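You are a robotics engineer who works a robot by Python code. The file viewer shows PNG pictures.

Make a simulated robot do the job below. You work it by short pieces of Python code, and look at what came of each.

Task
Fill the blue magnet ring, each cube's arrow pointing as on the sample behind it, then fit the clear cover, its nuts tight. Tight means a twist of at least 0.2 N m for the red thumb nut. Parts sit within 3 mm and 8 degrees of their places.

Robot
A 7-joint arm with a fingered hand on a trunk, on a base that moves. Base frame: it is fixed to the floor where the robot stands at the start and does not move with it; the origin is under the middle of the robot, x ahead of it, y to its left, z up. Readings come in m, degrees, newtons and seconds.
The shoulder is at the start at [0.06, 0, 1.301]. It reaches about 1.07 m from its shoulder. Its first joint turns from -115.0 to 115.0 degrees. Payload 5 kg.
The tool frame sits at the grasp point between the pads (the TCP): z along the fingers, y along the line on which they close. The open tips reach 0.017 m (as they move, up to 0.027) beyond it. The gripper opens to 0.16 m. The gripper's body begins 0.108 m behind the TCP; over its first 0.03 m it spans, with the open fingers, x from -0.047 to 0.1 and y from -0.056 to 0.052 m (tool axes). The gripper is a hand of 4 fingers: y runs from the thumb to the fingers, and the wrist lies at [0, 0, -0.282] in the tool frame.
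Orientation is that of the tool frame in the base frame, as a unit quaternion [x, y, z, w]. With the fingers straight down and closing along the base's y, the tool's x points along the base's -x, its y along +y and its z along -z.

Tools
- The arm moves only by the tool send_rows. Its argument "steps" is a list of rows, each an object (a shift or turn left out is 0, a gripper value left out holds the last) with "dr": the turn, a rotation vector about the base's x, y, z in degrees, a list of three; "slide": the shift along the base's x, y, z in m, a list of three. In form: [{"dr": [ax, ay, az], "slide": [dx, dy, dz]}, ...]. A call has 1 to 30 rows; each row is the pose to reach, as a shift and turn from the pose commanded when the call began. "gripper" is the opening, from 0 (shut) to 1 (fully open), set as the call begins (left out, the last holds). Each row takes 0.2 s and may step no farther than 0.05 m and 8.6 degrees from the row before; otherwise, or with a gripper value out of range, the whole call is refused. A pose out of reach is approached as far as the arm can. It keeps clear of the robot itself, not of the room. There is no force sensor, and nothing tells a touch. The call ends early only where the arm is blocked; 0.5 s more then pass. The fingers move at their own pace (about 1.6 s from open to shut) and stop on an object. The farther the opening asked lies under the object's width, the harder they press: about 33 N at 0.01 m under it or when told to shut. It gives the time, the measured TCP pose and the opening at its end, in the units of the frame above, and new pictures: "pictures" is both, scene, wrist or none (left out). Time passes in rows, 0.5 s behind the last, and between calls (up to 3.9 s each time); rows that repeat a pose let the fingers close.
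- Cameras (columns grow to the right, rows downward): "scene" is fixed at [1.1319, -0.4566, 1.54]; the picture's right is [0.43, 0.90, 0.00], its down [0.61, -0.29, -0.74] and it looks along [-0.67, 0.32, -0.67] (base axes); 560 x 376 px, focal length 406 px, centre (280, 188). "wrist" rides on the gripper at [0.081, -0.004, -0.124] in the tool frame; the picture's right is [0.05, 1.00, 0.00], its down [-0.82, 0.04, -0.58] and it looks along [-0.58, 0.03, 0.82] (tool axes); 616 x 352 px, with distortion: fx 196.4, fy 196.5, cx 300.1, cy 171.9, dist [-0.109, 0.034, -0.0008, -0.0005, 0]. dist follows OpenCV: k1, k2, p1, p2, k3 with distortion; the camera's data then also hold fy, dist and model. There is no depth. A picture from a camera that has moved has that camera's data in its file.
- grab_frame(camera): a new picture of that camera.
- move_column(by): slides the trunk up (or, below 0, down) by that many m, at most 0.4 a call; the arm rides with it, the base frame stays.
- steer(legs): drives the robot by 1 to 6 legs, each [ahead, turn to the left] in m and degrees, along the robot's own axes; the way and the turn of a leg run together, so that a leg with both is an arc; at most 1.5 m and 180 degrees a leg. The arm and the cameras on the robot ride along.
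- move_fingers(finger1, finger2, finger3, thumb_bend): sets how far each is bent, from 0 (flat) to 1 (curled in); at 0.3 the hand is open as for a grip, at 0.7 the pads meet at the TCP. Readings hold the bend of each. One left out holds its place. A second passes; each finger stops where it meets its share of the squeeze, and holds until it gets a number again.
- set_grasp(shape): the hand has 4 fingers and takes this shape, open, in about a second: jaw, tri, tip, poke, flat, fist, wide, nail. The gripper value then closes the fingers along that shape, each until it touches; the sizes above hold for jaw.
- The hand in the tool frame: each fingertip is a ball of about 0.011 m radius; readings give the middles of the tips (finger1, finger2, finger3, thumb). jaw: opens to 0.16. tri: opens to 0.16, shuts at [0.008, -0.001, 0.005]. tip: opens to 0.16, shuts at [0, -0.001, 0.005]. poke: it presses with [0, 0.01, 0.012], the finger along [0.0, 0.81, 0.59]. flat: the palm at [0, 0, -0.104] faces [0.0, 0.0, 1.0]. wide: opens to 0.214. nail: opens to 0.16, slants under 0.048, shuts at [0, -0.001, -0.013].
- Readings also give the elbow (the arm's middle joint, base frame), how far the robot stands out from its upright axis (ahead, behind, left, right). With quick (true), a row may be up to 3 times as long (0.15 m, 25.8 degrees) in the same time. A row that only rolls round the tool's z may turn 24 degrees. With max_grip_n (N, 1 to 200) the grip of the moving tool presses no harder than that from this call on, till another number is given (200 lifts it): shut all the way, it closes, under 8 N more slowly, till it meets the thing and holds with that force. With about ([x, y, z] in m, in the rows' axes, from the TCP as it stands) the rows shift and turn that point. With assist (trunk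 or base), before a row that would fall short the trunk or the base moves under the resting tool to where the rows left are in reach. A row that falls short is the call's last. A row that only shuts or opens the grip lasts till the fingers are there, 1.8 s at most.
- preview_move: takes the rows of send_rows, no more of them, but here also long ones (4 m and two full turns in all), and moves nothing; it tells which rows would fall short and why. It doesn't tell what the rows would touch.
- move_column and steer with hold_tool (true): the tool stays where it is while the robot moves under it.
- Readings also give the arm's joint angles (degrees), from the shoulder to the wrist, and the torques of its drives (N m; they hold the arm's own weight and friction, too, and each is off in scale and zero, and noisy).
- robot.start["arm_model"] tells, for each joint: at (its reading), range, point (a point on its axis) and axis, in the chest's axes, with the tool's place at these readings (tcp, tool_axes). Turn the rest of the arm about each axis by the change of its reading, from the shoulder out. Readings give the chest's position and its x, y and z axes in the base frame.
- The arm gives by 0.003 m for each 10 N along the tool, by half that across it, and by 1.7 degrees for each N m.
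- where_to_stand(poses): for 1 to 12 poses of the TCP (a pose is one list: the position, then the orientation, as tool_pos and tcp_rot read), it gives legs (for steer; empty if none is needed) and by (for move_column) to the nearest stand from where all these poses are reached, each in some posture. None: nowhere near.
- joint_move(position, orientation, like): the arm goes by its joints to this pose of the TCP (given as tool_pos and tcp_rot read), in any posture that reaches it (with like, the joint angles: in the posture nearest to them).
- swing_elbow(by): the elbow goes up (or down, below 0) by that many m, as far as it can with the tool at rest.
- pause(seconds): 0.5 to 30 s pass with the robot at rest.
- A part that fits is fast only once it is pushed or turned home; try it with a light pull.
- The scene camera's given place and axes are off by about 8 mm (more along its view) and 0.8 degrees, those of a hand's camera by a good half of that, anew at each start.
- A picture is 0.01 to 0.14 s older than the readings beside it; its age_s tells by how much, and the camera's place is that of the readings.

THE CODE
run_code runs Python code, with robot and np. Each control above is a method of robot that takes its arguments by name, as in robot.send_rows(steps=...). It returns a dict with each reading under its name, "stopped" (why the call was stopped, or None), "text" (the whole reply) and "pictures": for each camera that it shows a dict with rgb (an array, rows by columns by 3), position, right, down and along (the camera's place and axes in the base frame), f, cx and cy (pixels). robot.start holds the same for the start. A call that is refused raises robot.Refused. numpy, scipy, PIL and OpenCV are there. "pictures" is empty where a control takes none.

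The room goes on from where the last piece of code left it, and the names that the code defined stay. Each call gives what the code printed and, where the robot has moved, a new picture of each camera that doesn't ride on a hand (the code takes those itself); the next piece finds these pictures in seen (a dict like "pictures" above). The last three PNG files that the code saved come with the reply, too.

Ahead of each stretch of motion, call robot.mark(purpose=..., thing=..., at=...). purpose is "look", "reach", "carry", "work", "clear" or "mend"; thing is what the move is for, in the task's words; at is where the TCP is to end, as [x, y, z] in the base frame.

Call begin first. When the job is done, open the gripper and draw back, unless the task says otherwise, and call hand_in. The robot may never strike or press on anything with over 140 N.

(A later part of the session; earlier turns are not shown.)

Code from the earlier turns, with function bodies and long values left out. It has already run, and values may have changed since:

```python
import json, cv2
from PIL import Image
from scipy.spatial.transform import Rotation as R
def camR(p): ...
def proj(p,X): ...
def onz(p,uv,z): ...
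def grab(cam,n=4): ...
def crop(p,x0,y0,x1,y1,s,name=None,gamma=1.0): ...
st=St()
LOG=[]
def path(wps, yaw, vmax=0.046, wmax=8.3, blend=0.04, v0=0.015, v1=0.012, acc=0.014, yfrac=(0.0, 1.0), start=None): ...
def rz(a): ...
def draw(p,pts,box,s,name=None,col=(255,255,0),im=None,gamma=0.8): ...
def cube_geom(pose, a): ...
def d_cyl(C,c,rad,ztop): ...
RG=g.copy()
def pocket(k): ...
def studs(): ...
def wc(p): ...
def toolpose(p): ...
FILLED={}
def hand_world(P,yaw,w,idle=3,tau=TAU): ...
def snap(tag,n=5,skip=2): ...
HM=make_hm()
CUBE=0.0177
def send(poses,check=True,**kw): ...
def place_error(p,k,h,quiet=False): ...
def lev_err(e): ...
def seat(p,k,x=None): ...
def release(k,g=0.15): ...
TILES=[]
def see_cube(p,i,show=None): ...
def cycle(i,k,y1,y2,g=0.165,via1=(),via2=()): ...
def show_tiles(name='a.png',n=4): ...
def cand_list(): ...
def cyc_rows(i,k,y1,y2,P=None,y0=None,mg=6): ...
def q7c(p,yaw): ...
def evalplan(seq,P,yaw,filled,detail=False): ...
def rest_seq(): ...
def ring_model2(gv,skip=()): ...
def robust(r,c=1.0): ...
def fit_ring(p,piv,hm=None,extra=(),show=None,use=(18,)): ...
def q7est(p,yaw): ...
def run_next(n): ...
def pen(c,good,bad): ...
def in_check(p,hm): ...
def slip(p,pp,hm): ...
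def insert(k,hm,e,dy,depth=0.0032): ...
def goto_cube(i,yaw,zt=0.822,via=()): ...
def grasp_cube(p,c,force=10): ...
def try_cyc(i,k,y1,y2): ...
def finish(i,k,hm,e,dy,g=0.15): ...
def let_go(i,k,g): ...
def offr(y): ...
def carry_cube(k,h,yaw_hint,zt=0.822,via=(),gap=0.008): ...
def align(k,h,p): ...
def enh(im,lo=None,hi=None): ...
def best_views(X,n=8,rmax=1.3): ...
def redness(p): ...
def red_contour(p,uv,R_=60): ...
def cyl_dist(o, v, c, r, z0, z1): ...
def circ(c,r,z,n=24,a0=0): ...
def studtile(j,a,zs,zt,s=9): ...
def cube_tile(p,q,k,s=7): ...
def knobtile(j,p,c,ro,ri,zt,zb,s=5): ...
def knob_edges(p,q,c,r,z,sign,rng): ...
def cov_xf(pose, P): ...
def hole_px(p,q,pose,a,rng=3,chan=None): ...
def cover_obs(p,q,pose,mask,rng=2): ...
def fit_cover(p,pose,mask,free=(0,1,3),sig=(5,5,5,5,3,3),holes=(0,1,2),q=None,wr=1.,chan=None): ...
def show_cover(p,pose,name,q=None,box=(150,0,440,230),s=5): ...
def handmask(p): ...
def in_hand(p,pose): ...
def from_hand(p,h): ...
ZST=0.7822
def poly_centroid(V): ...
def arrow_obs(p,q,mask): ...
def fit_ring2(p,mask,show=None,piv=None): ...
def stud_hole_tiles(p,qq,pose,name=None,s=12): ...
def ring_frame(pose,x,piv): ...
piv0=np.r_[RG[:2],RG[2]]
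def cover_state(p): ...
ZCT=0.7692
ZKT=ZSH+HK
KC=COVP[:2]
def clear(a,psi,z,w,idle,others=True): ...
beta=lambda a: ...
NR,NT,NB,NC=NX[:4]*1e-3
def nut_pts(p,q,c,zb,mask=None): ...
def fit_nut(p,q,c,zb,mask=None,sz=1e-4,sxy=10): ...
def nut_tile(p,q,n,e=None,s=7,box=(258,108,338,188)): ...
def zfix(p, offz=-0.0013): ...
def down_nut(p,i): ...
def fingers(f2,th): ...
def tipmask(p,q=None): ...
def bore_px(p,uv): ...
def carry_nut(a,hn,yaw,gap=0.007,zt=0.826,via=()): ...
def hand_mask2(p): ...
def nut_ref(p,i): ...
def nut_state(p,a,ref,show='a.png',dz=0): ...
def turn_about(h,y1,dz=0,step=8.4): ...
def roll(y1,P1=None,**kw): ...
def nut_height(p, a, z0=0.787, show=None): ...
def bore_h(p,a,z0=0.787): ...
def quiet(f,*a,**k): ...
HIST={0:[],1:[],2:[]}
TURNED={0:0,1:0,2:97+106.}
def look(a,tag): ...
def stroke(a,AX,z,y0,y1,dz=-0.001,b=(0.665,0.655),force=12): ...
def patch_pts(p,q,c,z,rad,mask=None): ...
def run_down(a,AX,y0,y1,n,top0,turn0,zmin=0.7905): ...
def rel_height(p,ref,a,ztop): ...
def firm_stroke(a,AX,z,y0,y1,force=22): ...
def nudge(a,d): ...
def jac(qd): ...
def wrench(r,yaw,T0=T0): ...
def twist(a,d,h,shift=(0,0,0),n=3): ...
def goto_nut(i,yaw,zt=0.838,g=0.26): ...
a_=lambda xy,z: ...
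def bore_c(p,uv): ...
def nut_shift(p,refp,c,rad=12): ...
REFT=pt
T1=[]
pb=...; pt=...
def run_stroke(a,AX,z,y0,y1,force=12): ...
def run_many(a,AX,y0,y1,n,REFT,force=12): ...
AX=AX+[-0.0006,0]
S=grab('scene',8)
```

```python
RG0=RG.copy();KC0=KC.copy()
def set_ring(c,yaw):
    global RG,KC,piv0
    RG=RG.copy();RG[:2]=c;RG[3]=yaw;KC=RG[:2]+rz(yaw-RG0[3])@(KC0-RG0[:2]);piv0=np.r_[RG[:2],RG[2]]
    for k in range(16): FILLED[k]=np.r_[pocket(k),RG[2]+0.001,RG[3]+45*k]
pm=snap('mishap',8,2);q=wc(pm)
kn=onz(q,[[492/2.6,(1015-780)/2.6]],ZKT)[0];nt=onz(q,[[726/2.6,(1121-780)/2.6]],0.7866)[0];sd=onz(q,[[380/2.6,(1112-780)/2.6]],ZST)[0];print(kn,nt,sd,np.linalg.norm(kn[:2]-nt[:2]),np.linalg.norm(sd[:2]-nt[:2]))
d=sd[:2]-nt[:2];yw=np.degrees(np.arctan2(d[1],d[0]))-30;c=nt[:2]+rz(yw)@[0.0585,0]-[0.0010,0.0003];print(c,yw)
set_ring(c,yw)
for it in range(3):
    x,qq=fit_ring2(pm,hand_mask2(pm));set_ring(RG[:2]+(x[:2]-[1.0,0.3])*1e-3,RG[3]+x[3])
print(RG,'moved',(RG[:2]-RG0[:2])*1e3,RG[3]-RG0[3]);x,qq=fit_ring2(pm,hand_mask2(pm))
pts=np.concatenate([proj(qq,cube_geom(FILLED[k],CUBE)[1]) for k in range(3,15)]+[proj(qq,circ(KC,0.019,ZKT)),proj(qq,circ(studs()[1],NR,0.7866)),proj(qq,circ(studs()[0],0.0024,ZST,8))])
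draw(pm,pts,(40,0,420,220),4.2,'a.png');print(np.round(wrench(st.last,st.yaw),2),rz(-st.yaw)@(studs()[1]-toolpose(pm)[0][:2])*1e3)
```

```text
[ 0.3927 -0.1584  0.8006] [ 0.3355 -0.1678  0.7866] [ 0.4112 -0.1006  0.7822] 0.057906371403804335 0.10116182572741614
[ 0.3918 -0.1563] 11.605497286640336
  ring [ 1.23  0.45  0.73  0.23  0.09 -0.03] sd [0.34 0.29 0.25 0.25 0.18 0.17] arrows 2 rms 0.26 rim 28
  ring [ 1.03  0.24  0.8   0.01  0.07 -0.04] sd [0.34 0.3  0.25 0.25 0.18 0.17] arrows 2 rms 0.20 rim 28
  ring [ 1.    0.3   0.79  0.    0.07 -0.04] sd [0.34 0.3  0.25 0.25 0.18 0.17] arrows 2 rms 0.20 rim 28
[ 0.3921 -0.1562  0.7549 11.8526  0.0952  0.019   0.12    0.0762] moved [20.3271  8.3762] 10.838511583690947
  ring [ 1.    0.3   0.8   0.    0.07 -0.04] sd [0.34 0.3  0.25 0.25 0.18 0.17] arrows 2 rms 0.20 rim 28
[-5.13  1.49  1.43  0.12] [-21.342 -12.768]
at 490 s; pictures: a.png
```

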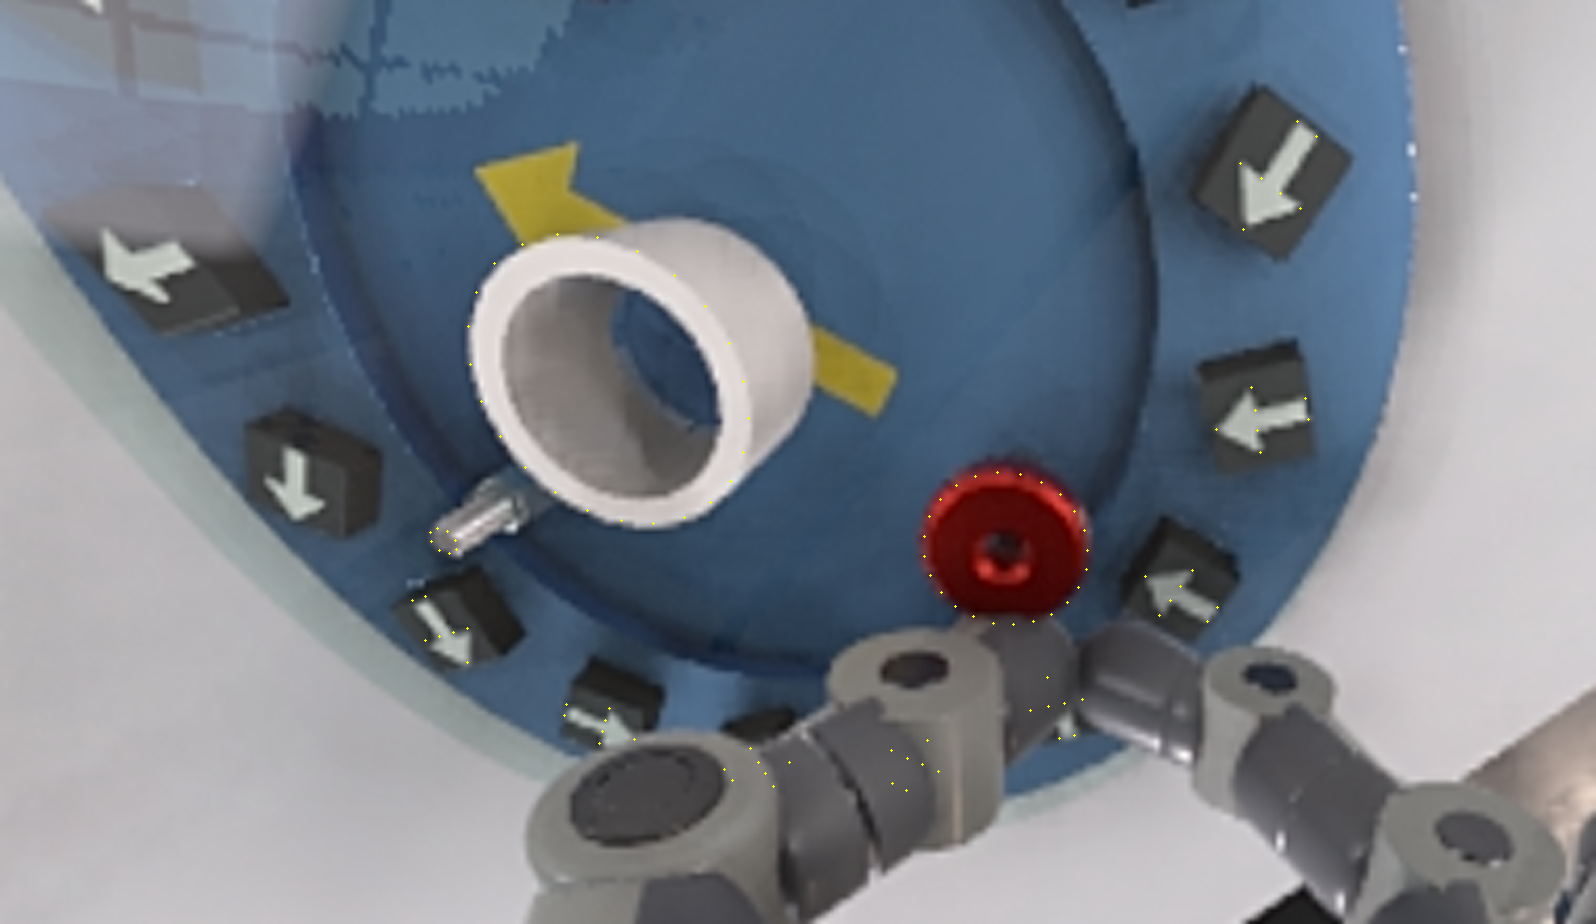

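```python
def path_clear(ps,w,idle,a):
    out=[]
    for P,y in ps:
        C,r_=hand_world(P+[-0.0018,-0.0012,-0.0012],y,w,idle,tau=0)
        out.append([(d_cyl(C,KC,0.019,ZKT)-r_).min(),min((d_cyl(C,studs()[b],0.0137,0.7838)-r_).min() for b in range(3) if b!=a),(d_cyl(C,studs()[a],0.0137,0.787)-r_).min()])
    return np.round(np.min(out,0)*1e3,1)
AX=studs()[1]+[0.0019,0.0017]
robot.mark(purpose='mend',thing='red thumb nut (the ring slid; take hold of the nut again)',at=[float(AX[0]),float(AX[1]),0.792])
f_=np.r_[rz(st.yaw)@[1,0],0];P_=st.P.copy()
r=send([(P_+f_*0.004+[0,0,0.001],st.yaw),(P_+f_*0.005+[0,0,0.008],st.yaw),(P_+f_*0.005+[0,0,0.018],st.yaw),(P_+f_*0.005+[0,0,0.023],st.yaw)]);print(r['joint torques'])
def open_flat(b=(0.598,0.608)):
    for it in range(3):
        r=fingers(*b)
        if r['bend'][0]<=0.04 and r['bend'][2]<=0.04 and r['fingertips'][1][1]>0.0275 and r['fingertips'][3][1]<-0.029: return r
        print('  fingers not yet open',r['bend'],r['fingertips'])
    raise RuntimeError('fingers do not open')
r=open_flat((0.59,0.60));print(r['bend'],r['fingertips'])
y1=beta(1)+229-360;print(y1)
ps=path([np.r_[AX,0.8145],np.r_[AX,0.809]],y1,blend=0.004,yfrac=(0,0.9),v0=0.006,v1=0.004,acc=0.006);print(len(ps),path_clear(ps,0.042,1,1))
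r=send(ps);p,h=look(1,'hov');print(r['bend']);crop(p,150,20,470,240,4.5,'a.png',gamma=.8)
```

```text
[1.57, -23.93, 2.81, 0.24, 0.17, -0.15, 0.08]
  fingers not yet open [0.08, 0.67, 0.08, 0.62] [[0.0301, 0.1177, -0.0086], [-0.0001, 0.0172, 0.005], [-0.0299, 0.1178, -0.0109], [-0.0003, -0.0273, 0.0036]]
[0.01, 0.59, 0.01, 0.6] [[0.029, 0.1254, -0.0152], [-0.0003, 0.0319, 0.0062], [-0.03, 0.1242, -0.015], [0.0001, -0.0329, 0.004]]
240.85259557886616
15 [10.1 26.  10.9]
hov t 498.4 turned 680: top 787.4 bore 786.5 | tcp-stud [-0.1  2.8] z 807.8 tips 0.0319 -0.0329 tq [1.9, -24.88, -0.05, -0.45, 0.29, -0.18, 0.04]
[0.0, 0.59, 0.0, 0.6]
at 498 s; pictures: scene, a.png
```

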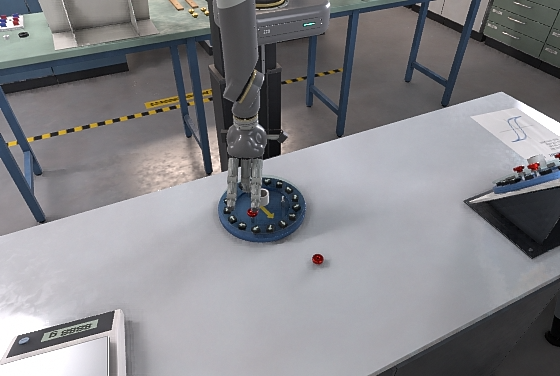

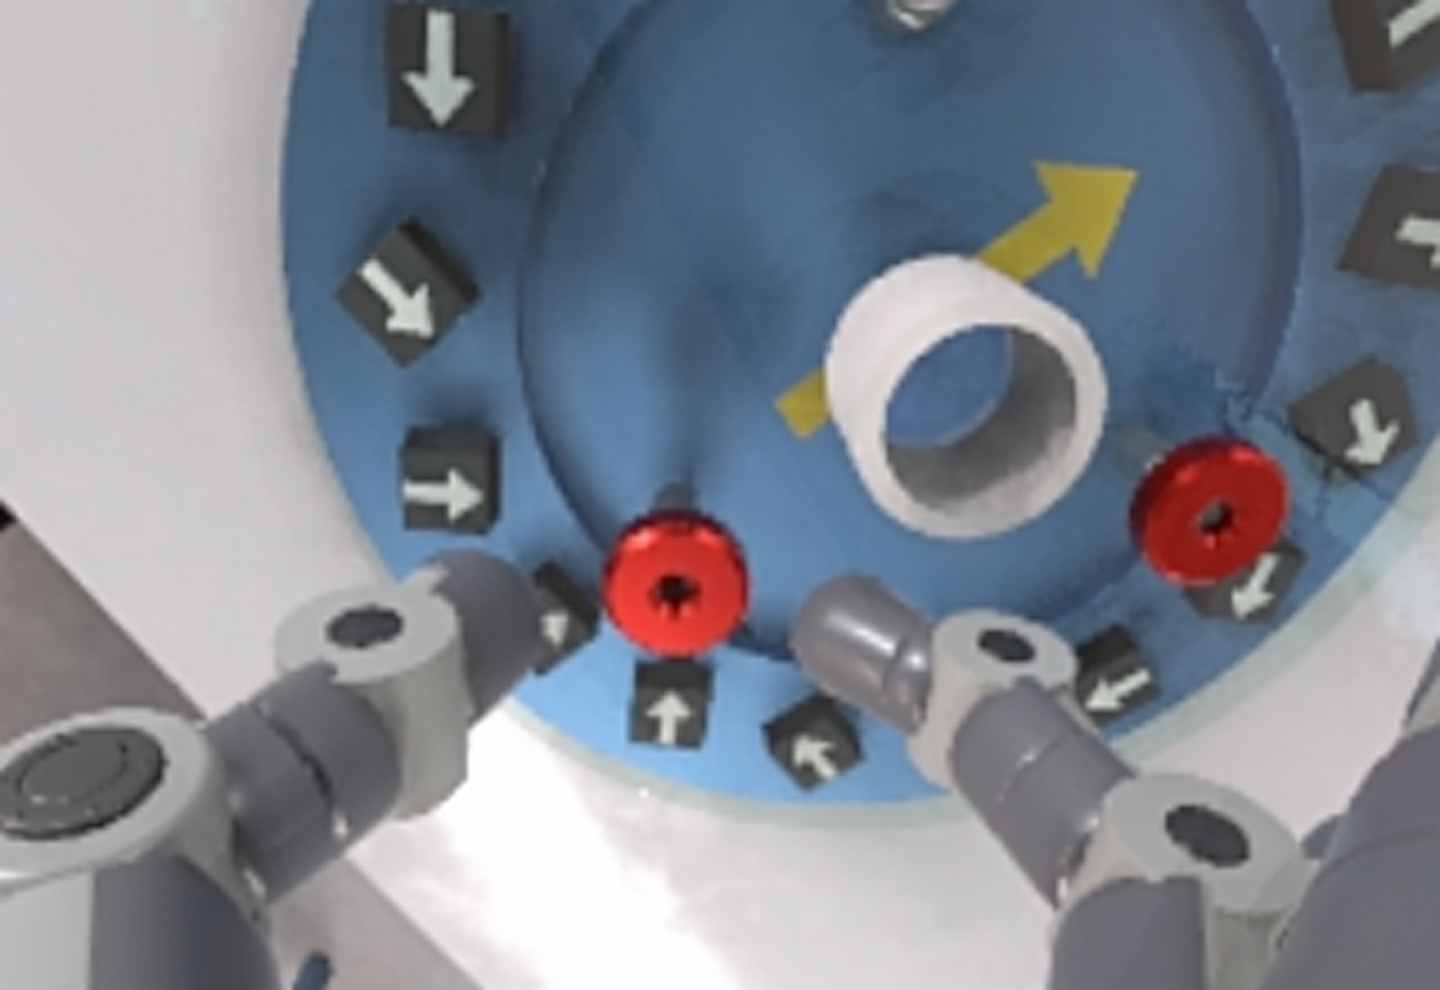

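```python
def move_cam(q):
    M=R.from_euler('z',RG[3]-RG0[3],degrees=True).as_matrix();q=dict(q);q['position']=M@(q['position']-np.r_[RG0[:2],0])+np.r_[RG[:2],0]
    for k in('right','down','along'): q[k]=M@q[k]
    return q
REF1=dict(REFT);REF1['q']=move_cam(REFT['q']);REF1['cmd']=(REFT['cmd'][0],REFT['cmd'][1]+RG[3]-RG0[3])
_hm2=hand_mask2(REFT) if False else None
def hand_mask2(p):
    m=cv2.dilate(HM.astype(np.uint8),np.ones((3,3),np.uint8));q=p['q'] if 'q' in p else wc(p)
    for c,r_,z0,z1 in[(KC,0.02,ZCT,ZKT)]+[(s,0.0145,ZCT,ZCT+0.03) for s in studs()]:
        P=np.r_[circ(c,r_,z0),circ(c,r_,z1)];cz=(P-q['position'])@camR(q)
        if cz[:,2].min()>0.02 and (np.hypot(cz[:,0],cz[:,1])/cz[:,2]).max()<1.9: cv2.fillConvexPoly(m,cv2.convexHull(np.round(proj(q,P)).astype(np.int32)),1)
    return m
def axis_err(p,a): return p['Pr'][:2]-studs()[a]+rz(p['cmd'][1])@[0.00087,0]
def shut_turn(a,y1,REF):
    y0=st.yaw;r=fingers(0.665,0.655);gap=r['fingertips'][1][1]-r['fingertips'][3][1]
    assert r['bend'][0]<=0.04 and r['bend'][2]<=0.04,'idle finger down'
    if gap>0.0485:
        print('  loose',gap,r['fingertips']);r=fingers(0.665,0.655);gap=r['fingertips'][1][1]-r['fingertips'][3][1];assert gap<0.0485,'no pinch'
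    t0=r['time'];r=roll(y1);TURNED[a]+=y0-y1;p,h=quiet(look,a,'turn');e=axis_err(p,a)
    print('turned %4.0f rel %.2f top %.1f z %.1f gap %.1f dt %.1f axis'%(TURNED[a],rel_height(p,REF,a,0.788) if REF is not None else 0,HIST[a][-1][2]*1e3,p['Pr'][2]*1e3,(r['fingertips'][1][1]-r['fingertips'][3][1])*1e3,r['time']-t0),np.round(e*1e3,1),'q7',r['joint torques'][6],end=' | ')
    assert np.linalg.norm(e)<0.003,'off axis';return p
def go_back(a,y0,z):
    global AX
    open_flat();r=roll(y0,np.r_[AX,z]);p,h=quiet(look,a,'back');e=axis_err(p,a);print('back axis',np.round(e*1e3,1),'q7',r['joint torques'][6],'top %.1f'%(HIST[a][-1][2]*1e3))
    assert np.linalg.norm(e)<0.0026 and abs(r['joint torques'][6]-0.05)<0.2 and r['bend'][0]<=0.04,'something touched on the way back'
    AX=AX-0.25*e;return p
TURNED[1]=579;AX=AX+[0.0004,-0.0015];Y0=st.yaw+1;Y1=beta(1)+129-360;print(Y0,Y1)
P_=np.r_[AX,0.7926];z0=st.P[2]
r=send([(np.r_[AX,z0+(P_[2]-z0)*f],st.yaw) for f in(0.2,0.55,0.88,1.0)],max_grip_n=12);p,h=look(1,'back');print(axis_err(p,1)*1e3);assert np.linalg.norm(axis_err(p,1))<0.002
robot.mark(purpose='work',thing='red thumb nut (screw it down clockwise)',at=[float(studs()[1][0]),float(studs()[1][1]),0.79])
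pt=shut_turn(1,Y1,REF1)
pb=go_back(1,Y0,0.7924);pt=shut_turn(1,Y1,REF1)
Image.fromarray(np.hstack([crop(pb,200,50,470,230,3.3,gamma=.8),crop(pt,170,50,440,230,3.3,gamma=.8)])).save('a.png');TILES.clear()
```

```text
241.85259557886616 140.85259557886616
back t 499.5 turned 579: top 787.3 bore 787.3 | tcp-stud [-1.4  1.5] z 790.6 tips 0.0319 -0.0329 tq [1.33, -26.69, -0.41, 0.47, 0.2, -0.23, 0.03]
[-1.8359  0.7055]
turned  679 rel -2.05 top 785.1 z 791.2 gap 45.9 dt 1.7 axis [-0.5  1.4] q7 0.04 | back axis [-1.   0.8] q7 0.07 top 786.9
turned  780 rel -2.09 top 785.3 z 791.4 gap 47.3 dt 1.7 axis [0.1 1.3] q7 0.06 |
at 508 s; pictures: scene, a.png
```

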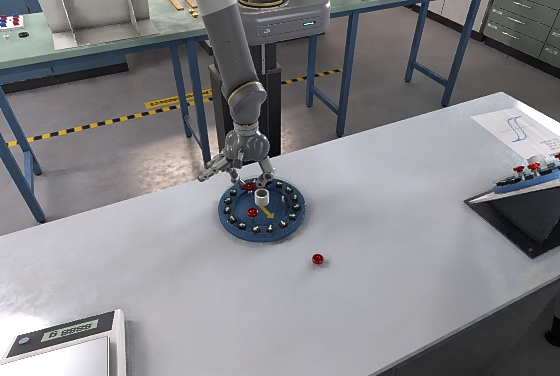

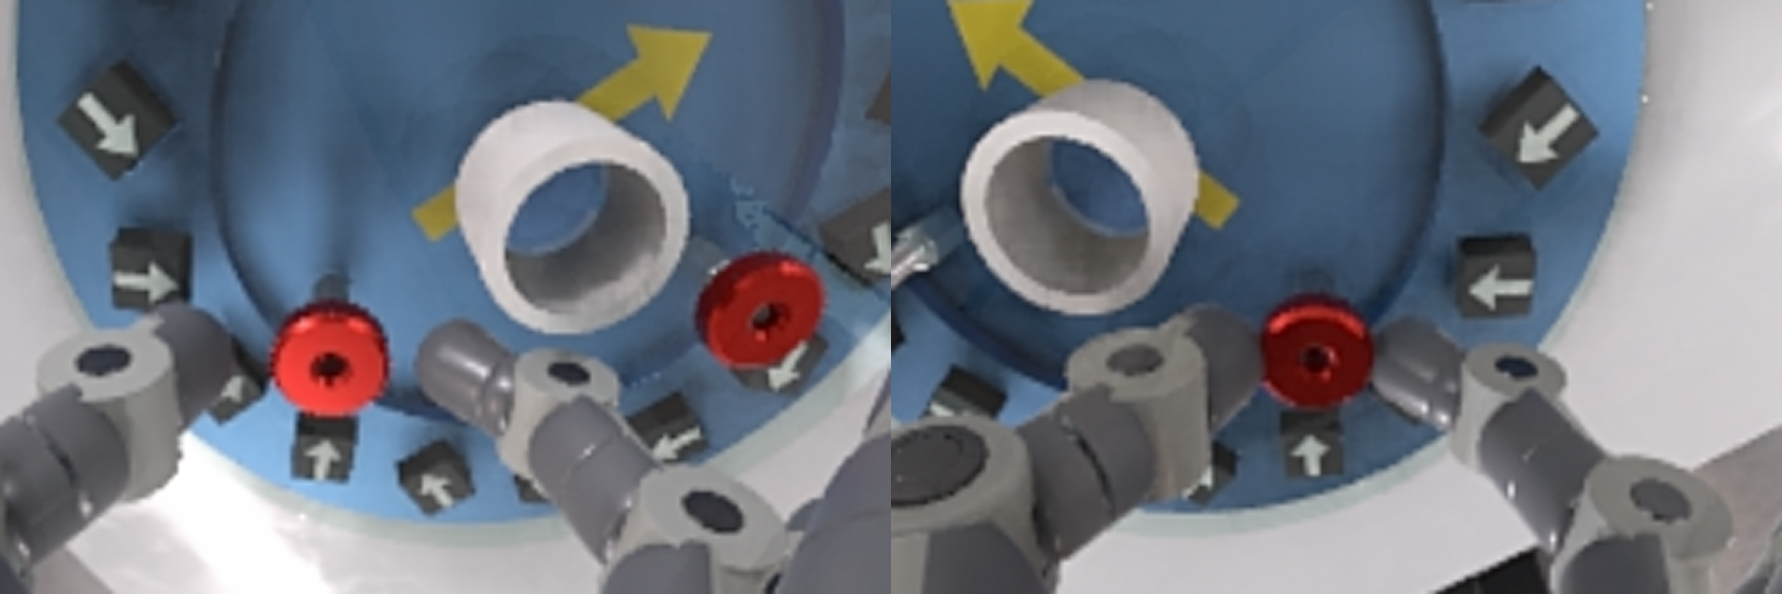

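```python
REF1=pt;AX=AX+[0.0003,-0.0005]
try:
    for it in range(5):
        pb=go_back(1,Y0,0.7921);pt=shut_turn(1,Y1,REF1)
        if pt['read']['joint torques'][6]>0.17: break
finally:
    Image.fromarray(np.hstack([crop(LOG[-2],200,50,470,230,3.3,gamma=.8),crop(LOG[-1],170,50,440,230,3.3,gamma=.8)])).save('a.png');TILES.clear()
```

```text
back axis [-0.1 -0.3] q7 0.13 top 786.9
turned  881 rel -0.42 top 784.4 z 791.2 gap 46.8 dt 1.7 axis [-0.1  0. ] q7 0.08 | back axis [-0.1  0.1] q7 0.04 top 786.9
turned  982 rel -0.86 top 784.6 z 790.7 gap 44.5 dt 1.7 axis [0.4 0.1] q7 0.05 | back axis [-0.4 -0. ] q7 0.04 top 786.4
turned 1083 rel -1.04 top 784.3 z 790.8 gap 46.8 dt 1.7 axis [0.3 0.2] q7 0.06 | back axis [-0.2  0. ] q7 0.09 top 786.3
turned 1184 rel -1.17 top 784.3 z 790.4 gap 45.6 dt 1.6 axis [1.  0.4] q7 0.01 | back axis [ 0.3 -0.6] q7 0.12 top 786.0
turned 1285 rel -1.28 top 784.0 z 792.0 gap 46.7 dt 1.7 axis [0.9 0.5] q7 0.09 |
at 537 s; pictures: scene, a.png
```

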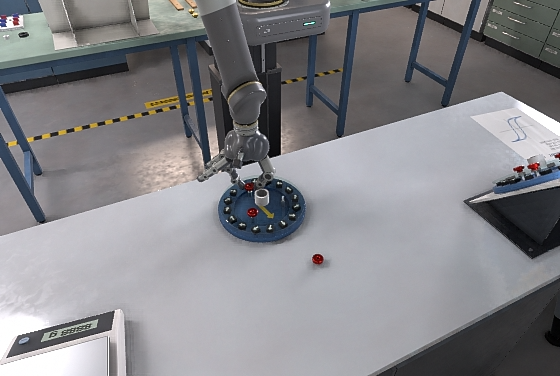

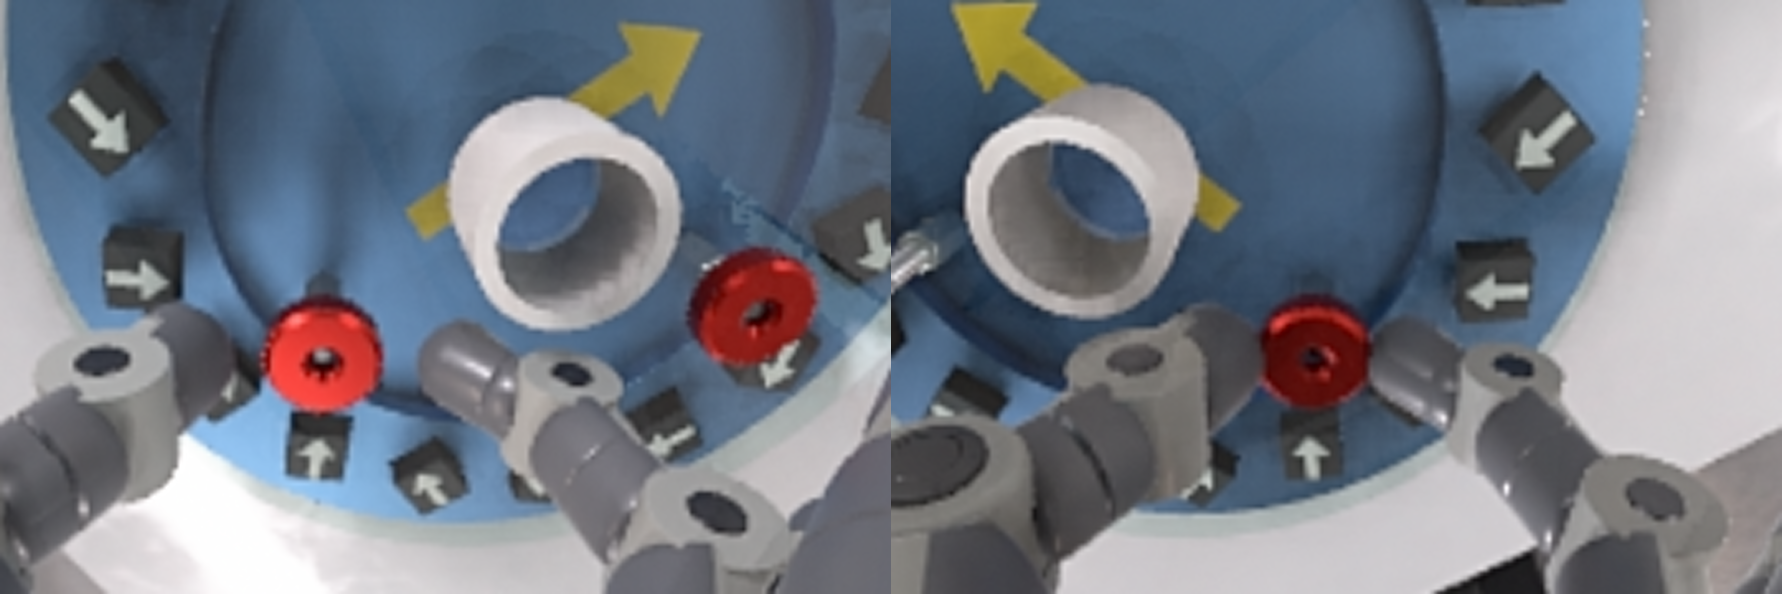

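```python
def firm_turn(a,y1,REF,force=20):
    y0=st.yaw;assert ((y0-beta(a))%360)<=204.5
    n=int(np.ceil(abs(y1-y0)/22.5))+1;w=np.ones(n);w[0]=w[-1]=0.5;u=np.cumsum(w)/w.sum();t0=st.last['time']
    r=send([(st.P,y0)]*3+[(st.P,y0+(y1-y0)*f) for f in u],gripper=0.0,max_grip_n=force);TURNED[a]+=y0-y1;p,h=quiet(look,a,'turn');e=axis_err(p,a)
    print('turned %4.0f rel %.2f top %.1f z %.1f gap %.1f dt %.1f axis'%(TURNED[a],rel_height(p,REF,a,0.788),HIST[a][-1][2]*1e3,p['Pr'][2]*1e3,(r['fingertips'][1][1]-r['fingertips'][3][1])*1e3,r['time']-t0),np.round(e*1e3,1),'tq',r['joint torques'][4:],end=' | ')
    return p,np.linalg.norm(e)
YF=beta(1)+203-360
try:
    for it in range(4):
        pb=go_back(1,YF,0.7913);pt,e=firm_turn(1,Y1,REF1)
        if pt['read']['joint torques'][6]>0.15 or e>0.002: break
finally:
    Image.fromarray(np.hstack([crop(LOG[-2],200,50,470,230,3.3,gamma=.8),crop(LOG[-1],170,50,440,230,3.3,gamma=.8)])).save('a.png');TILES.clear()
```

```text
back axis [-0.4 -0.1] q7 0.05 top 785.8
turned 1359 rel -1.61 top 783.2 z 789.5 gap 43.2 dt 2.1 axis [0.  0.2] tq [0.19, -0.56, 0.04] | back axis [-0.4  0.1] q7 0.02 top 785.6
turned 1433 rel -1.98 top 783.2 z 789.6 gap 43.4 dt 2.1 axis [1.2 0.8] tq [0.35, -0.36, -0.03] | back axis [-0. -0.] q7 0.13 top 785.3
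turned 1507 rel -1.96 top 783.9 z 789.4 gap 43.1 dt 2.7 axis [0.5 0.2] tq [0.21, -0.12, 0.01] | back axis [ 0.3 -0.2] q7 0.07 top 785.0
turned 1581 rel -2.12 top 783.0 z 789.9 gap 43.5 dt 2.1 axis [0.4 0.2] tq [0.23, -0.67, 0.04] |
at 557 s; pictures: scene, a.png
```

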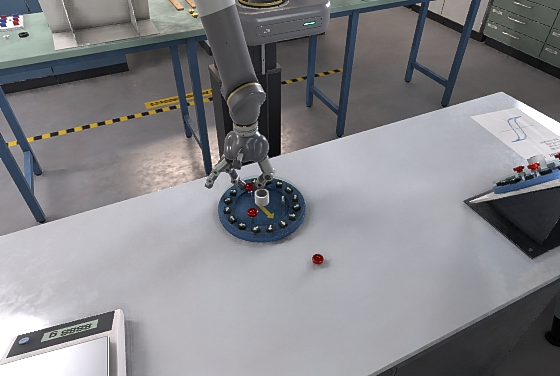

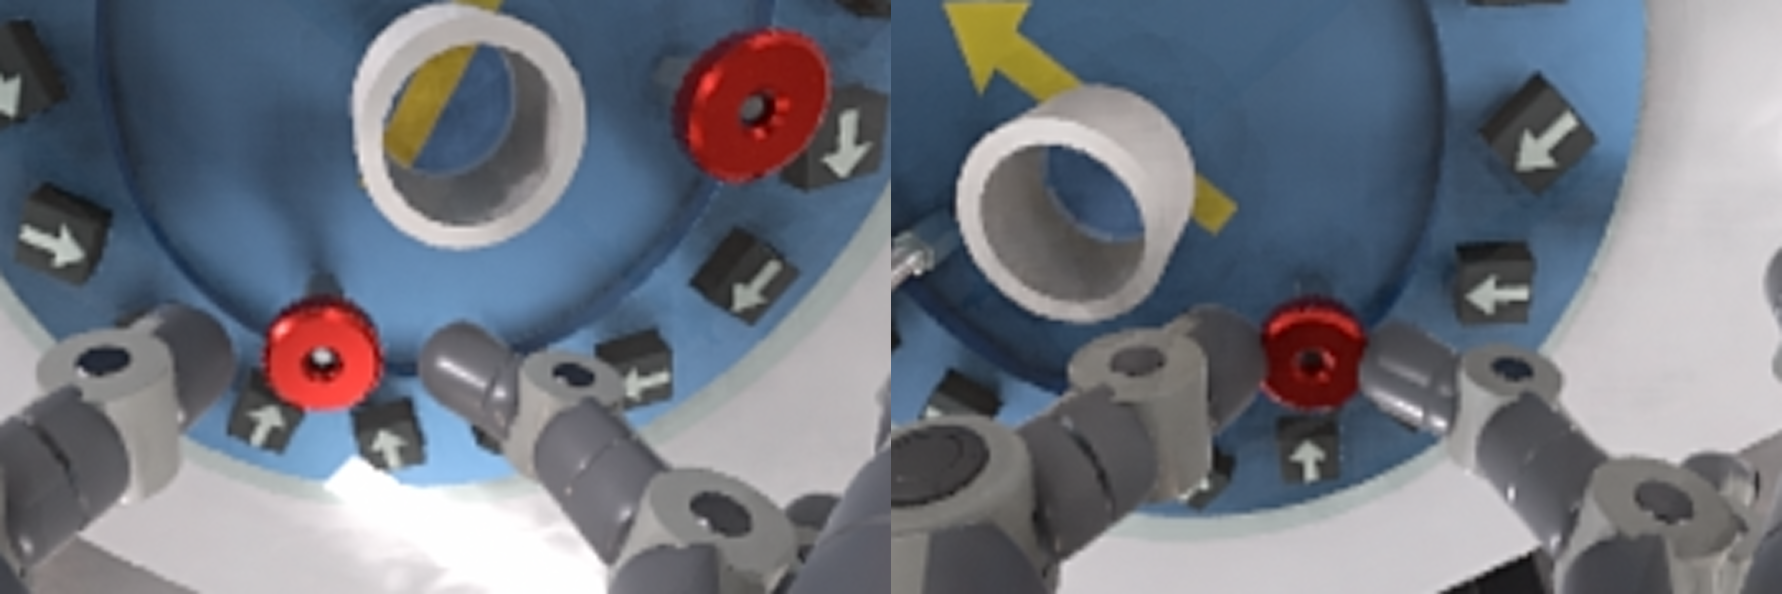

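```python
try:
    for it in range(3):
        pb=go_back(1,YF,0.7911);pt,e=firm_turn(1,Y1,REF1)
        if pt['read']['joint torques'][6]>0.135 or e>0.002: break
finally:
    Image.fromarray(np.hstack([crop(LOG[-2],200,50,470,230,3.3,gamma=.8),crop(LOG[-1],170,50,440,230,3.3,gamma=.8)])).save('a.png');TILES.clear()
```

```text
fingers not yet open [0.01, 0.59, 0.07, 0.6] [[0.0296, 0.1254, -0.0153], [-0.0003, 0.0333, 0.0055], [-0.0302, 0.1173, -0.0077], [0.0, -0.0329, 0.0034]]
back axis [-0.2  0.6] q7 0.06 top 785.1
turned 1655 rel -2.22 top 782.9 z 789.5 gap 43.0 dt 1.9 axis [1.2 0.5] tq [0.31, -0.68, 0.05] |   fingers not yet open [0.15, 0.59, 0.02, 0.6] [[0.0291, 0.1075, -0.0004], [0.0001, 0.033, 0.0054], [-0.03, 0.1237, -0.0147], [-0.0003, -0.0331, 0.004]]
  fingers not yet open [0.15, 0.59, 0.0, 0.6] [[0.0291, 0.1075, -0.0004], [0.0001, 0.033, 0.0054], [-0.0297, 0.1256, -0.0167], [-0.0003, -0.0331, 0.004]]
  fingers not yet open [0.15, 0.59, 0.0, 0.6] [[0.0291, 0.1075, -0.0004], [0.0001, 0.033, 0.0054], [-0.0297, 0.1256, -0.0167], [-0.0003, -0.0331, 0.004]]
Traceback (most recent call last):
  File "code167", line 3, in <module>
    pb=go_back(1,YF,0.7911);pt,e=firm_turn(1,Y1,REF1)
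  File "code164", line 24, in go_back
    open_flat();r=roll(y0,np.r_[AX,z]);p,h=quiet(look,a,'back');e=axis_err(p,a);print('back axis',np.round(e*1e3,1),'q7',r['joint torques'][6],'top %.1f'%(HIST[a][-1][2]*1e3))
    ~~~~~~~~~^^
  File "code163", line 16, in open_flat
    raise RuntimeError('fingers do not open')
RuntimeError: fingers do not open
at 566 s; pictures: scene, a.png
```

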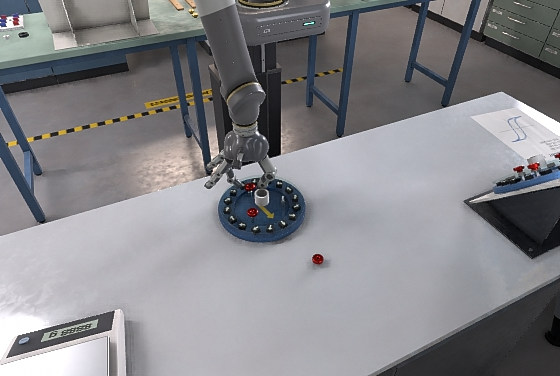

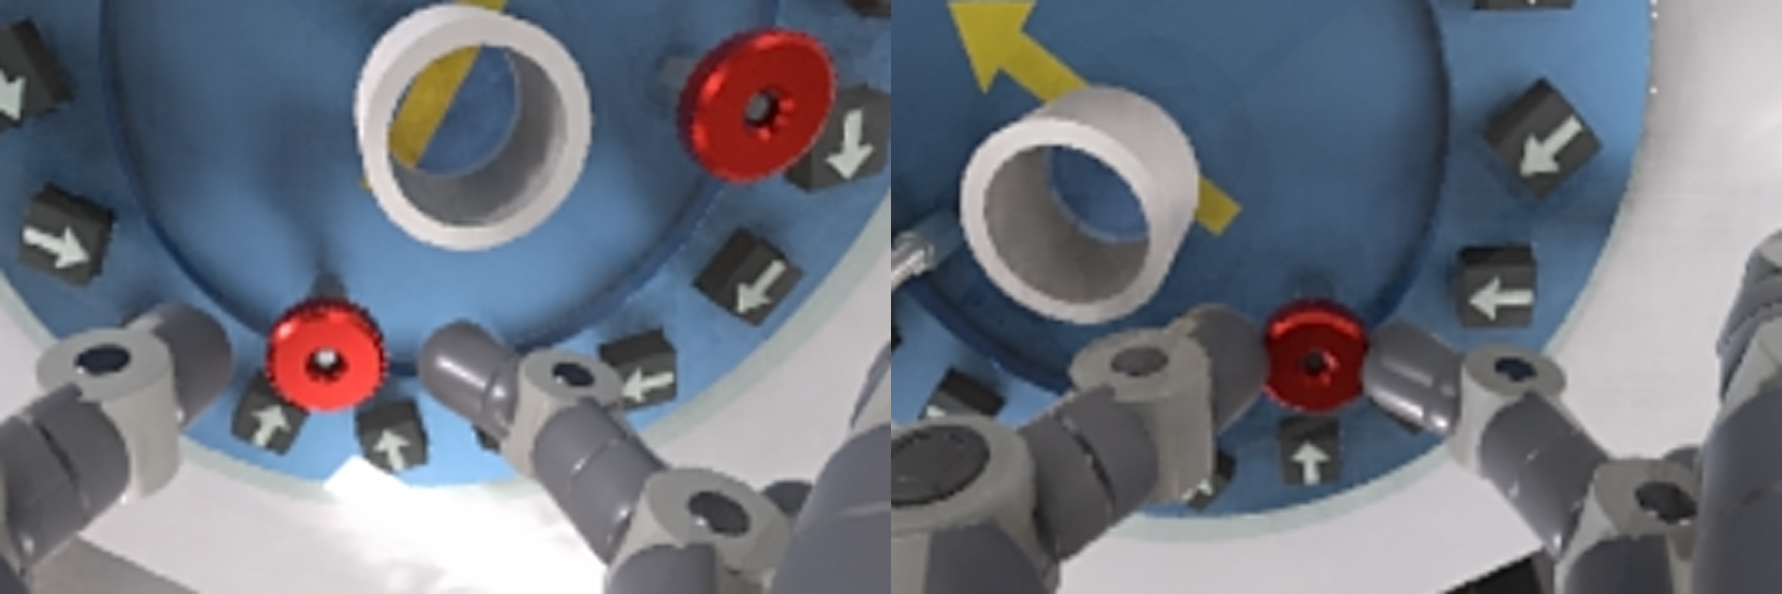

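```python
def open_flat(b=(0.598,0.608),need_flat=True):
    for it in range(3):
        r=robot.move_fingers(finger1=0.012*it,finger2=b[0]-0.001*it,finger3=0.012*it,thumb_bend=b[1]-0.001*it);st.last=r
        if (not need_flat or (r['bend'][0]<=0.05 and r['bend'][2]<=0.05)) and r['fingertips'][1][1]>0.0275 and r['fingertips'][3][1]<-0.029: return r
        print('  fingers not yet open',r['bend'],r['fingertips'])
    raise RuntimeError('fingers do not open')
def go_back(a,y0,z,opened=False):
    global AX
    wide=((y0-beta(a))%360)>204.5
    if not opened: open_flat(need_flat=wide)
    r=roll(y0,np.r_[AX,z]);p,h=quiet(look,a,'back');e=axis_err(p,a);print('back axis',np.round(e*1e3,1),'q7',r['joint torques'][6],'top %.1f'%(HIST[a][-1][2]*1e3))
    assert np.linalg.norm(e)<0.0026 and abs(r['joint torques'][6]-0.05)<0.2 and (r['bend'][0]<=0.05 or not wide),'something touched on the way back'
    AX=AX-0.25*e;return p
try:
    for it in range(3):
        pb=go_back(1,YF,0.7911,opened=it==0);pt,e=firm_turn(1,Y1,REF1)
        if pt['read']['joint torques'][6]>0.135 or e>0.002: break
finally:
    Image.fromarray(np.hstack([crop(LOG[-2],200,50,470,230,3.3,gamma=.8),crop(LOG[-1],170,50,440,230,3.3,gamma=.8)])).save('a.png');TILES.clear()
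```

```text
back axis [ 0.2 -0.1] q7 0.01 top 785.3
turned 1729 rel -2.49 top 782.7 z 789.6 gap 44.7 dt 2.2 axis [0.9 0.3] tq [0.27, -0.44, 0.1] | back axis [-0.9  0.6] q7 0.06 top 784.8
turned 1803 rel -2.35 top 782.4 z 789.2 gap 44.0 dt 2.3 axis [0.1 0.9] tq [0.25, -0.21, 0.19] |
at 574 s; pictures: scene, a.png
```

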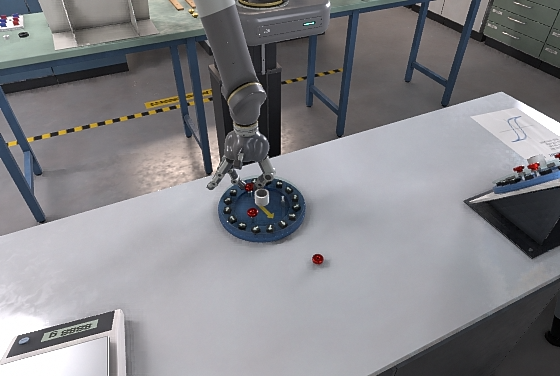

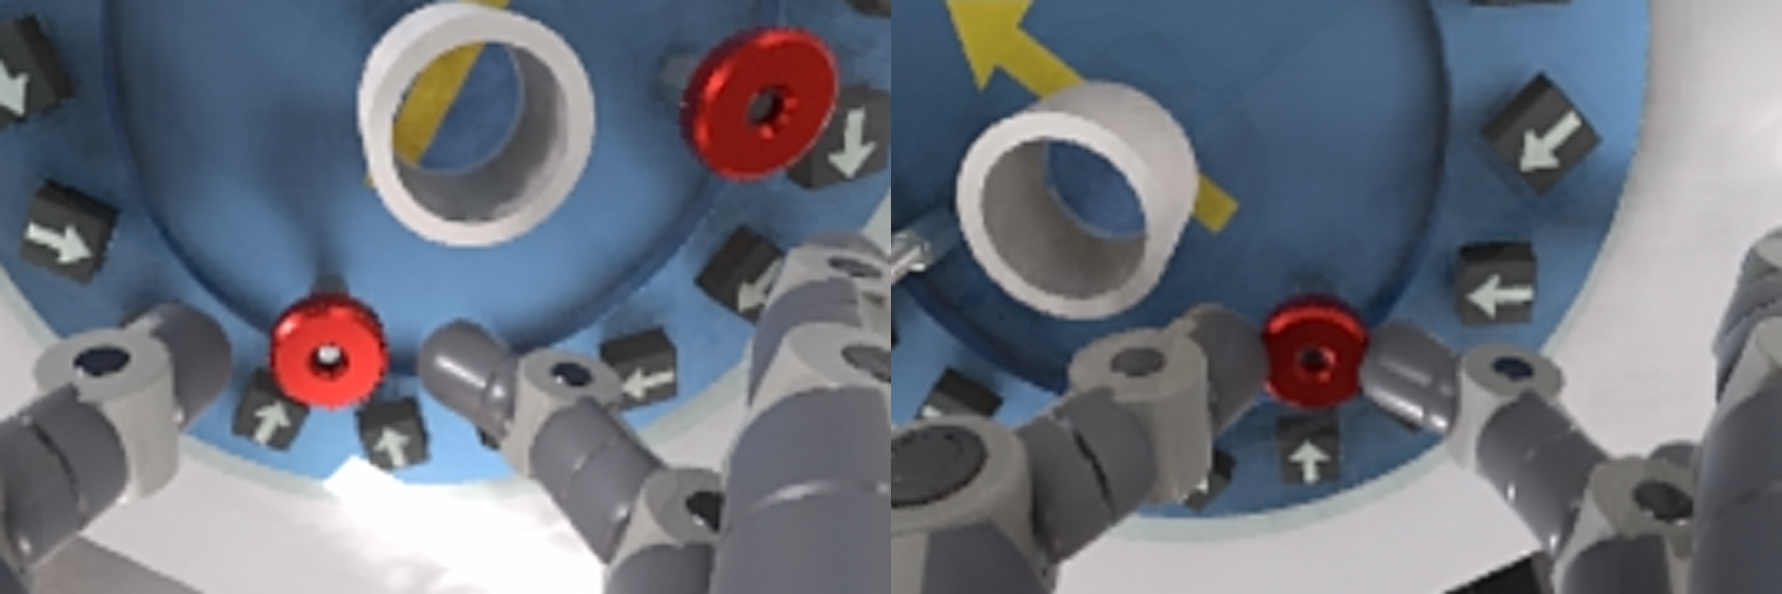

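```python
robot.mark(purpose='work',thing='red thumb nut (tighten)',at=[float(studs()[1][0]),float(studs()[1][1]),0.789])
pb=go_back(1,beta(1)+198-360,0.7905)
TB=np.mean([p['read']['joint torques'] for p in LOG[-30:] if p['tag']=='back'],0);print(TB)
r=send([(st.P,st.yaw)]*8,check=False,gripper=0.0,max_grip_n=200);print(r['time'],r['width'],r['bend'],r['fingertips'][1],r['fingertips'][3],np.round(wrench(r,st.yaw,TB),2))
p,h=look(1,'hard');print('axis',axis_err(p,1)*1e3)
def twist(a,d,shift=(0,0,0),n=3,h=(0,0)):
    y0,P0_=st.yaw,st.P.copy();ps=[]
    for f in np.linspace(0,1,n+1)[1:]:
        y=y0-d*f;g=min(1,f*2);ps.append((P0_+np.r_[(rz(y0)-rz(y))@np.array(h)+rz(y)@np.array(shift[:2])*g,shift[2]*g],y))
    r=send(ps);TURNED[a]+=d;p,hh=look(a,'part');y=st.yaw;p['w']=wrench(r,y,TB)
    print('  ',r['width'],r['fingertips'][1],r['fingertips'][3],'wrench',np.round(p['w'],2),'axis (level)',np.round(rz(-y)@axis_err(p,a)*1e3,1),'lag %.2f'%(toolpose(p)[1]-y));crop(p,240,110,360,200,9,'a.png',gamma=.7);return p
p=twist(1,12,(0,0,-0.0015),n=4)
```

```text
back axis [ 1. -0.] q7 0.09 top 784.7
[  1.312  -25.4947   0.344   -0.3013   0.2107  -0.1347   0.0673]
579.3 0.0231 [0.17, 0.65, 0.21, 0.65] [-0.0003, 0.0207, 0.005] [-0.0002, -0.0224, 0.0034] [-0.23  1.4   3.57 -0.14]
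hard t 579.3 turned 1803: top 784.4 bore 786.4 | tcp-stud [1.3 1.2] z 789.0 tips 0.0207 -0.0224 tq [0.85, -27.38, -0.05, -1.17, 0.08, -0.53, -0.07]
axis [0.5089 0.7325]
part t 580.4 turned 1815: top 784.5 bore 785.9 | tcp-stud [1.  0.9] z 788.7 tips 0.0207 -0.0224 tq [2.94, -25.6, -1.08, -1.24, 0.46, -0.64, 0.2]
   0.0231 [-0.0003, 0.0207, 0.005] [-0.0002, -0.0224, 0.0034] wrench [ 1.44  2.86 -1.7   0.14] axis (level) [-0.4 -0.6] lag 0.55
at 580 s; pictures: scene, a.png
```

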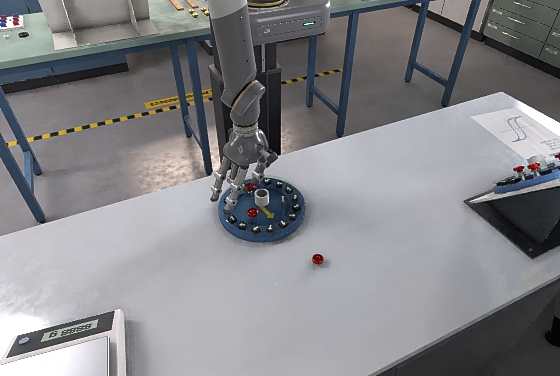

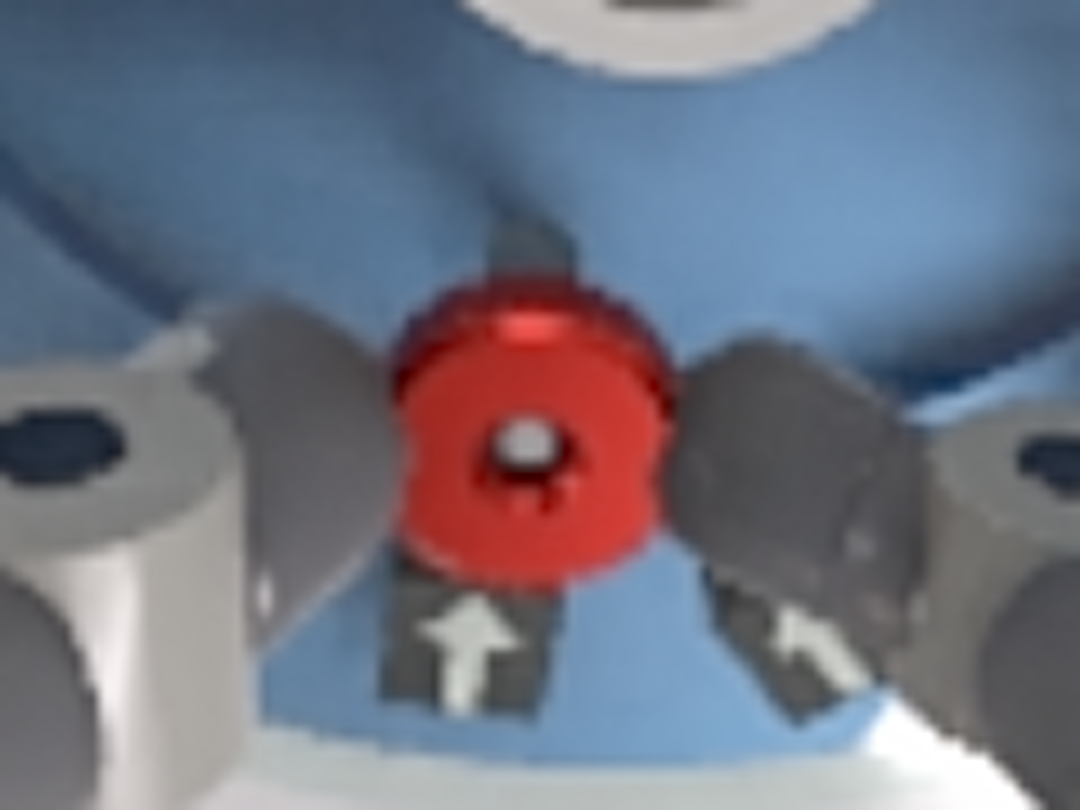

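```python
r=robot.move_fingers(finger2=0.68,thumb_bend=0.672);st.last=r;print(r['time'],r['bend'],r['fingertips'][1],r['fingertips'][3],np.round(wrench(r,st.yaw,TB),2))
r=send([(st.P,st.yaw)]*6,check=False,gripper=0.0,max_grip_n=200);print(r['time'],r['width'],r['bend'],r['fingertips'][1],r['fingertips'][3],np.round(wrench(r,st.yaw,TB),2))
p,h=look(1,'hard');print('axis (level)',rz(-st.yaw)@axis_err(p,1)*1e3);crop(p,240,110,360,200,9,'a.png',gamma=.7)
```

```text
581.3 [0.18, 0.63, 0.24, 0.7] [-0.0002, 0.0235, 0.0093] [0.0004, -0.0203, 0.008] [  0.04   6.45 -15.59   0.1 ]
582.8 0.0034 [0.24, 0.63, 0.27, 0.69] [0.0006, 0.0221, 0.0088] [-0.0001, -0.0193, 0.0073] [ -0.16   5.88 -10.31   0.  ]
hard t 582.8 turned 1815: top 784.2 bore 786.0 | tcp-stud [0.3 2.6] z 792.4 tips 0.0221 -0.0193 tq [2.74, -24.44, -1.73, -3.77, 0.32, -1.49, 0.06]
axis (level) [-0.1935 -2.4287]
at 583 s; pictures: scene, a.png
```

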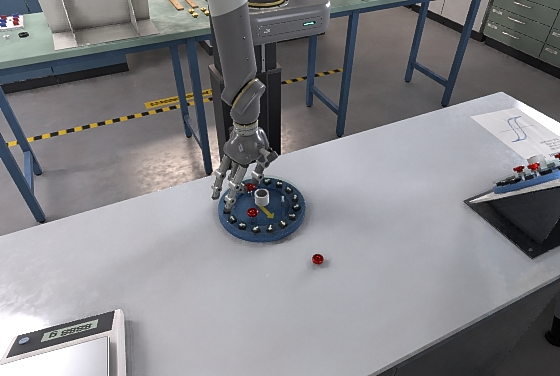

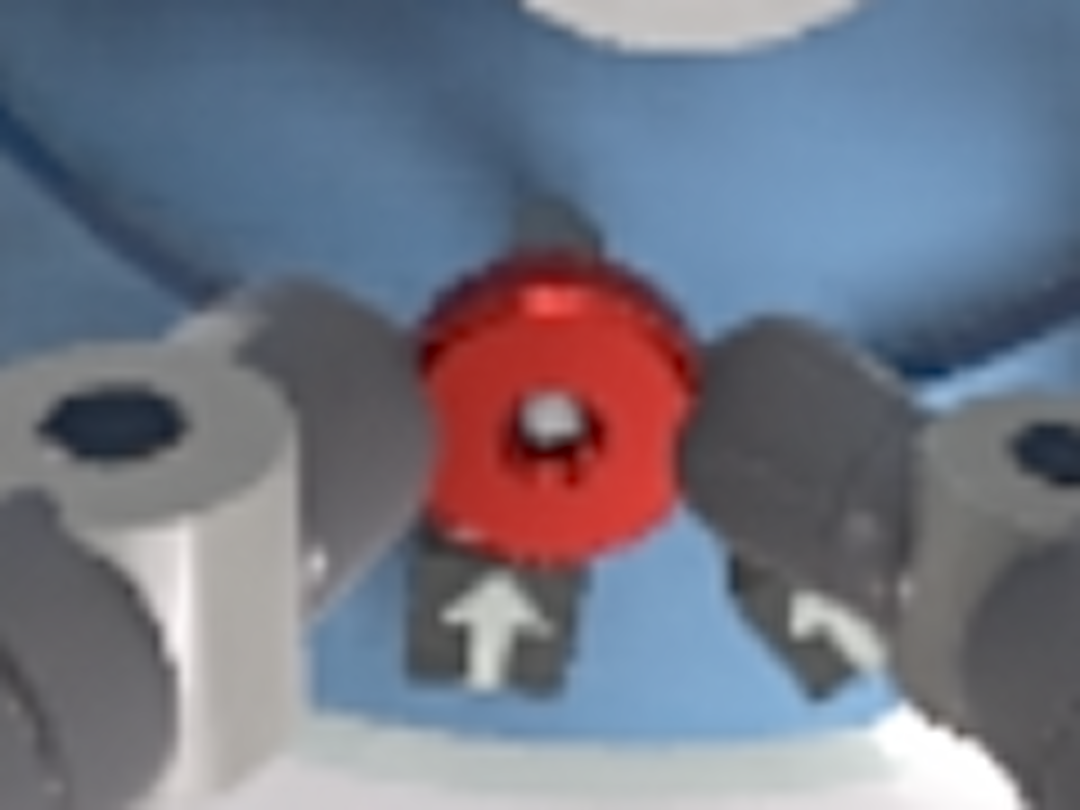

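```python
p=twist(1,12,(0,-0.0018,0.0006),n=4,h=(0,0.0006))
```

```text
part t 583.9 turned 1827: top 784.7 bore 785.6 | tcp-stud [0.8 3.3] z 792.2 tips 0.0234 -0.0193 tq [2.73, -24.33, -0.13, -3.15, 0.5, -0.91, 0.4]
   0.0041 [0.0003, 0.0234, 0.0093] [-0.0001, -0.0193, 0.0073] wrench [-2.45  3.16 -9.15  0.34] axis (level) [-0.2 -3.2] lag 0.75
at 584 s; pictures: scene, a.png
```

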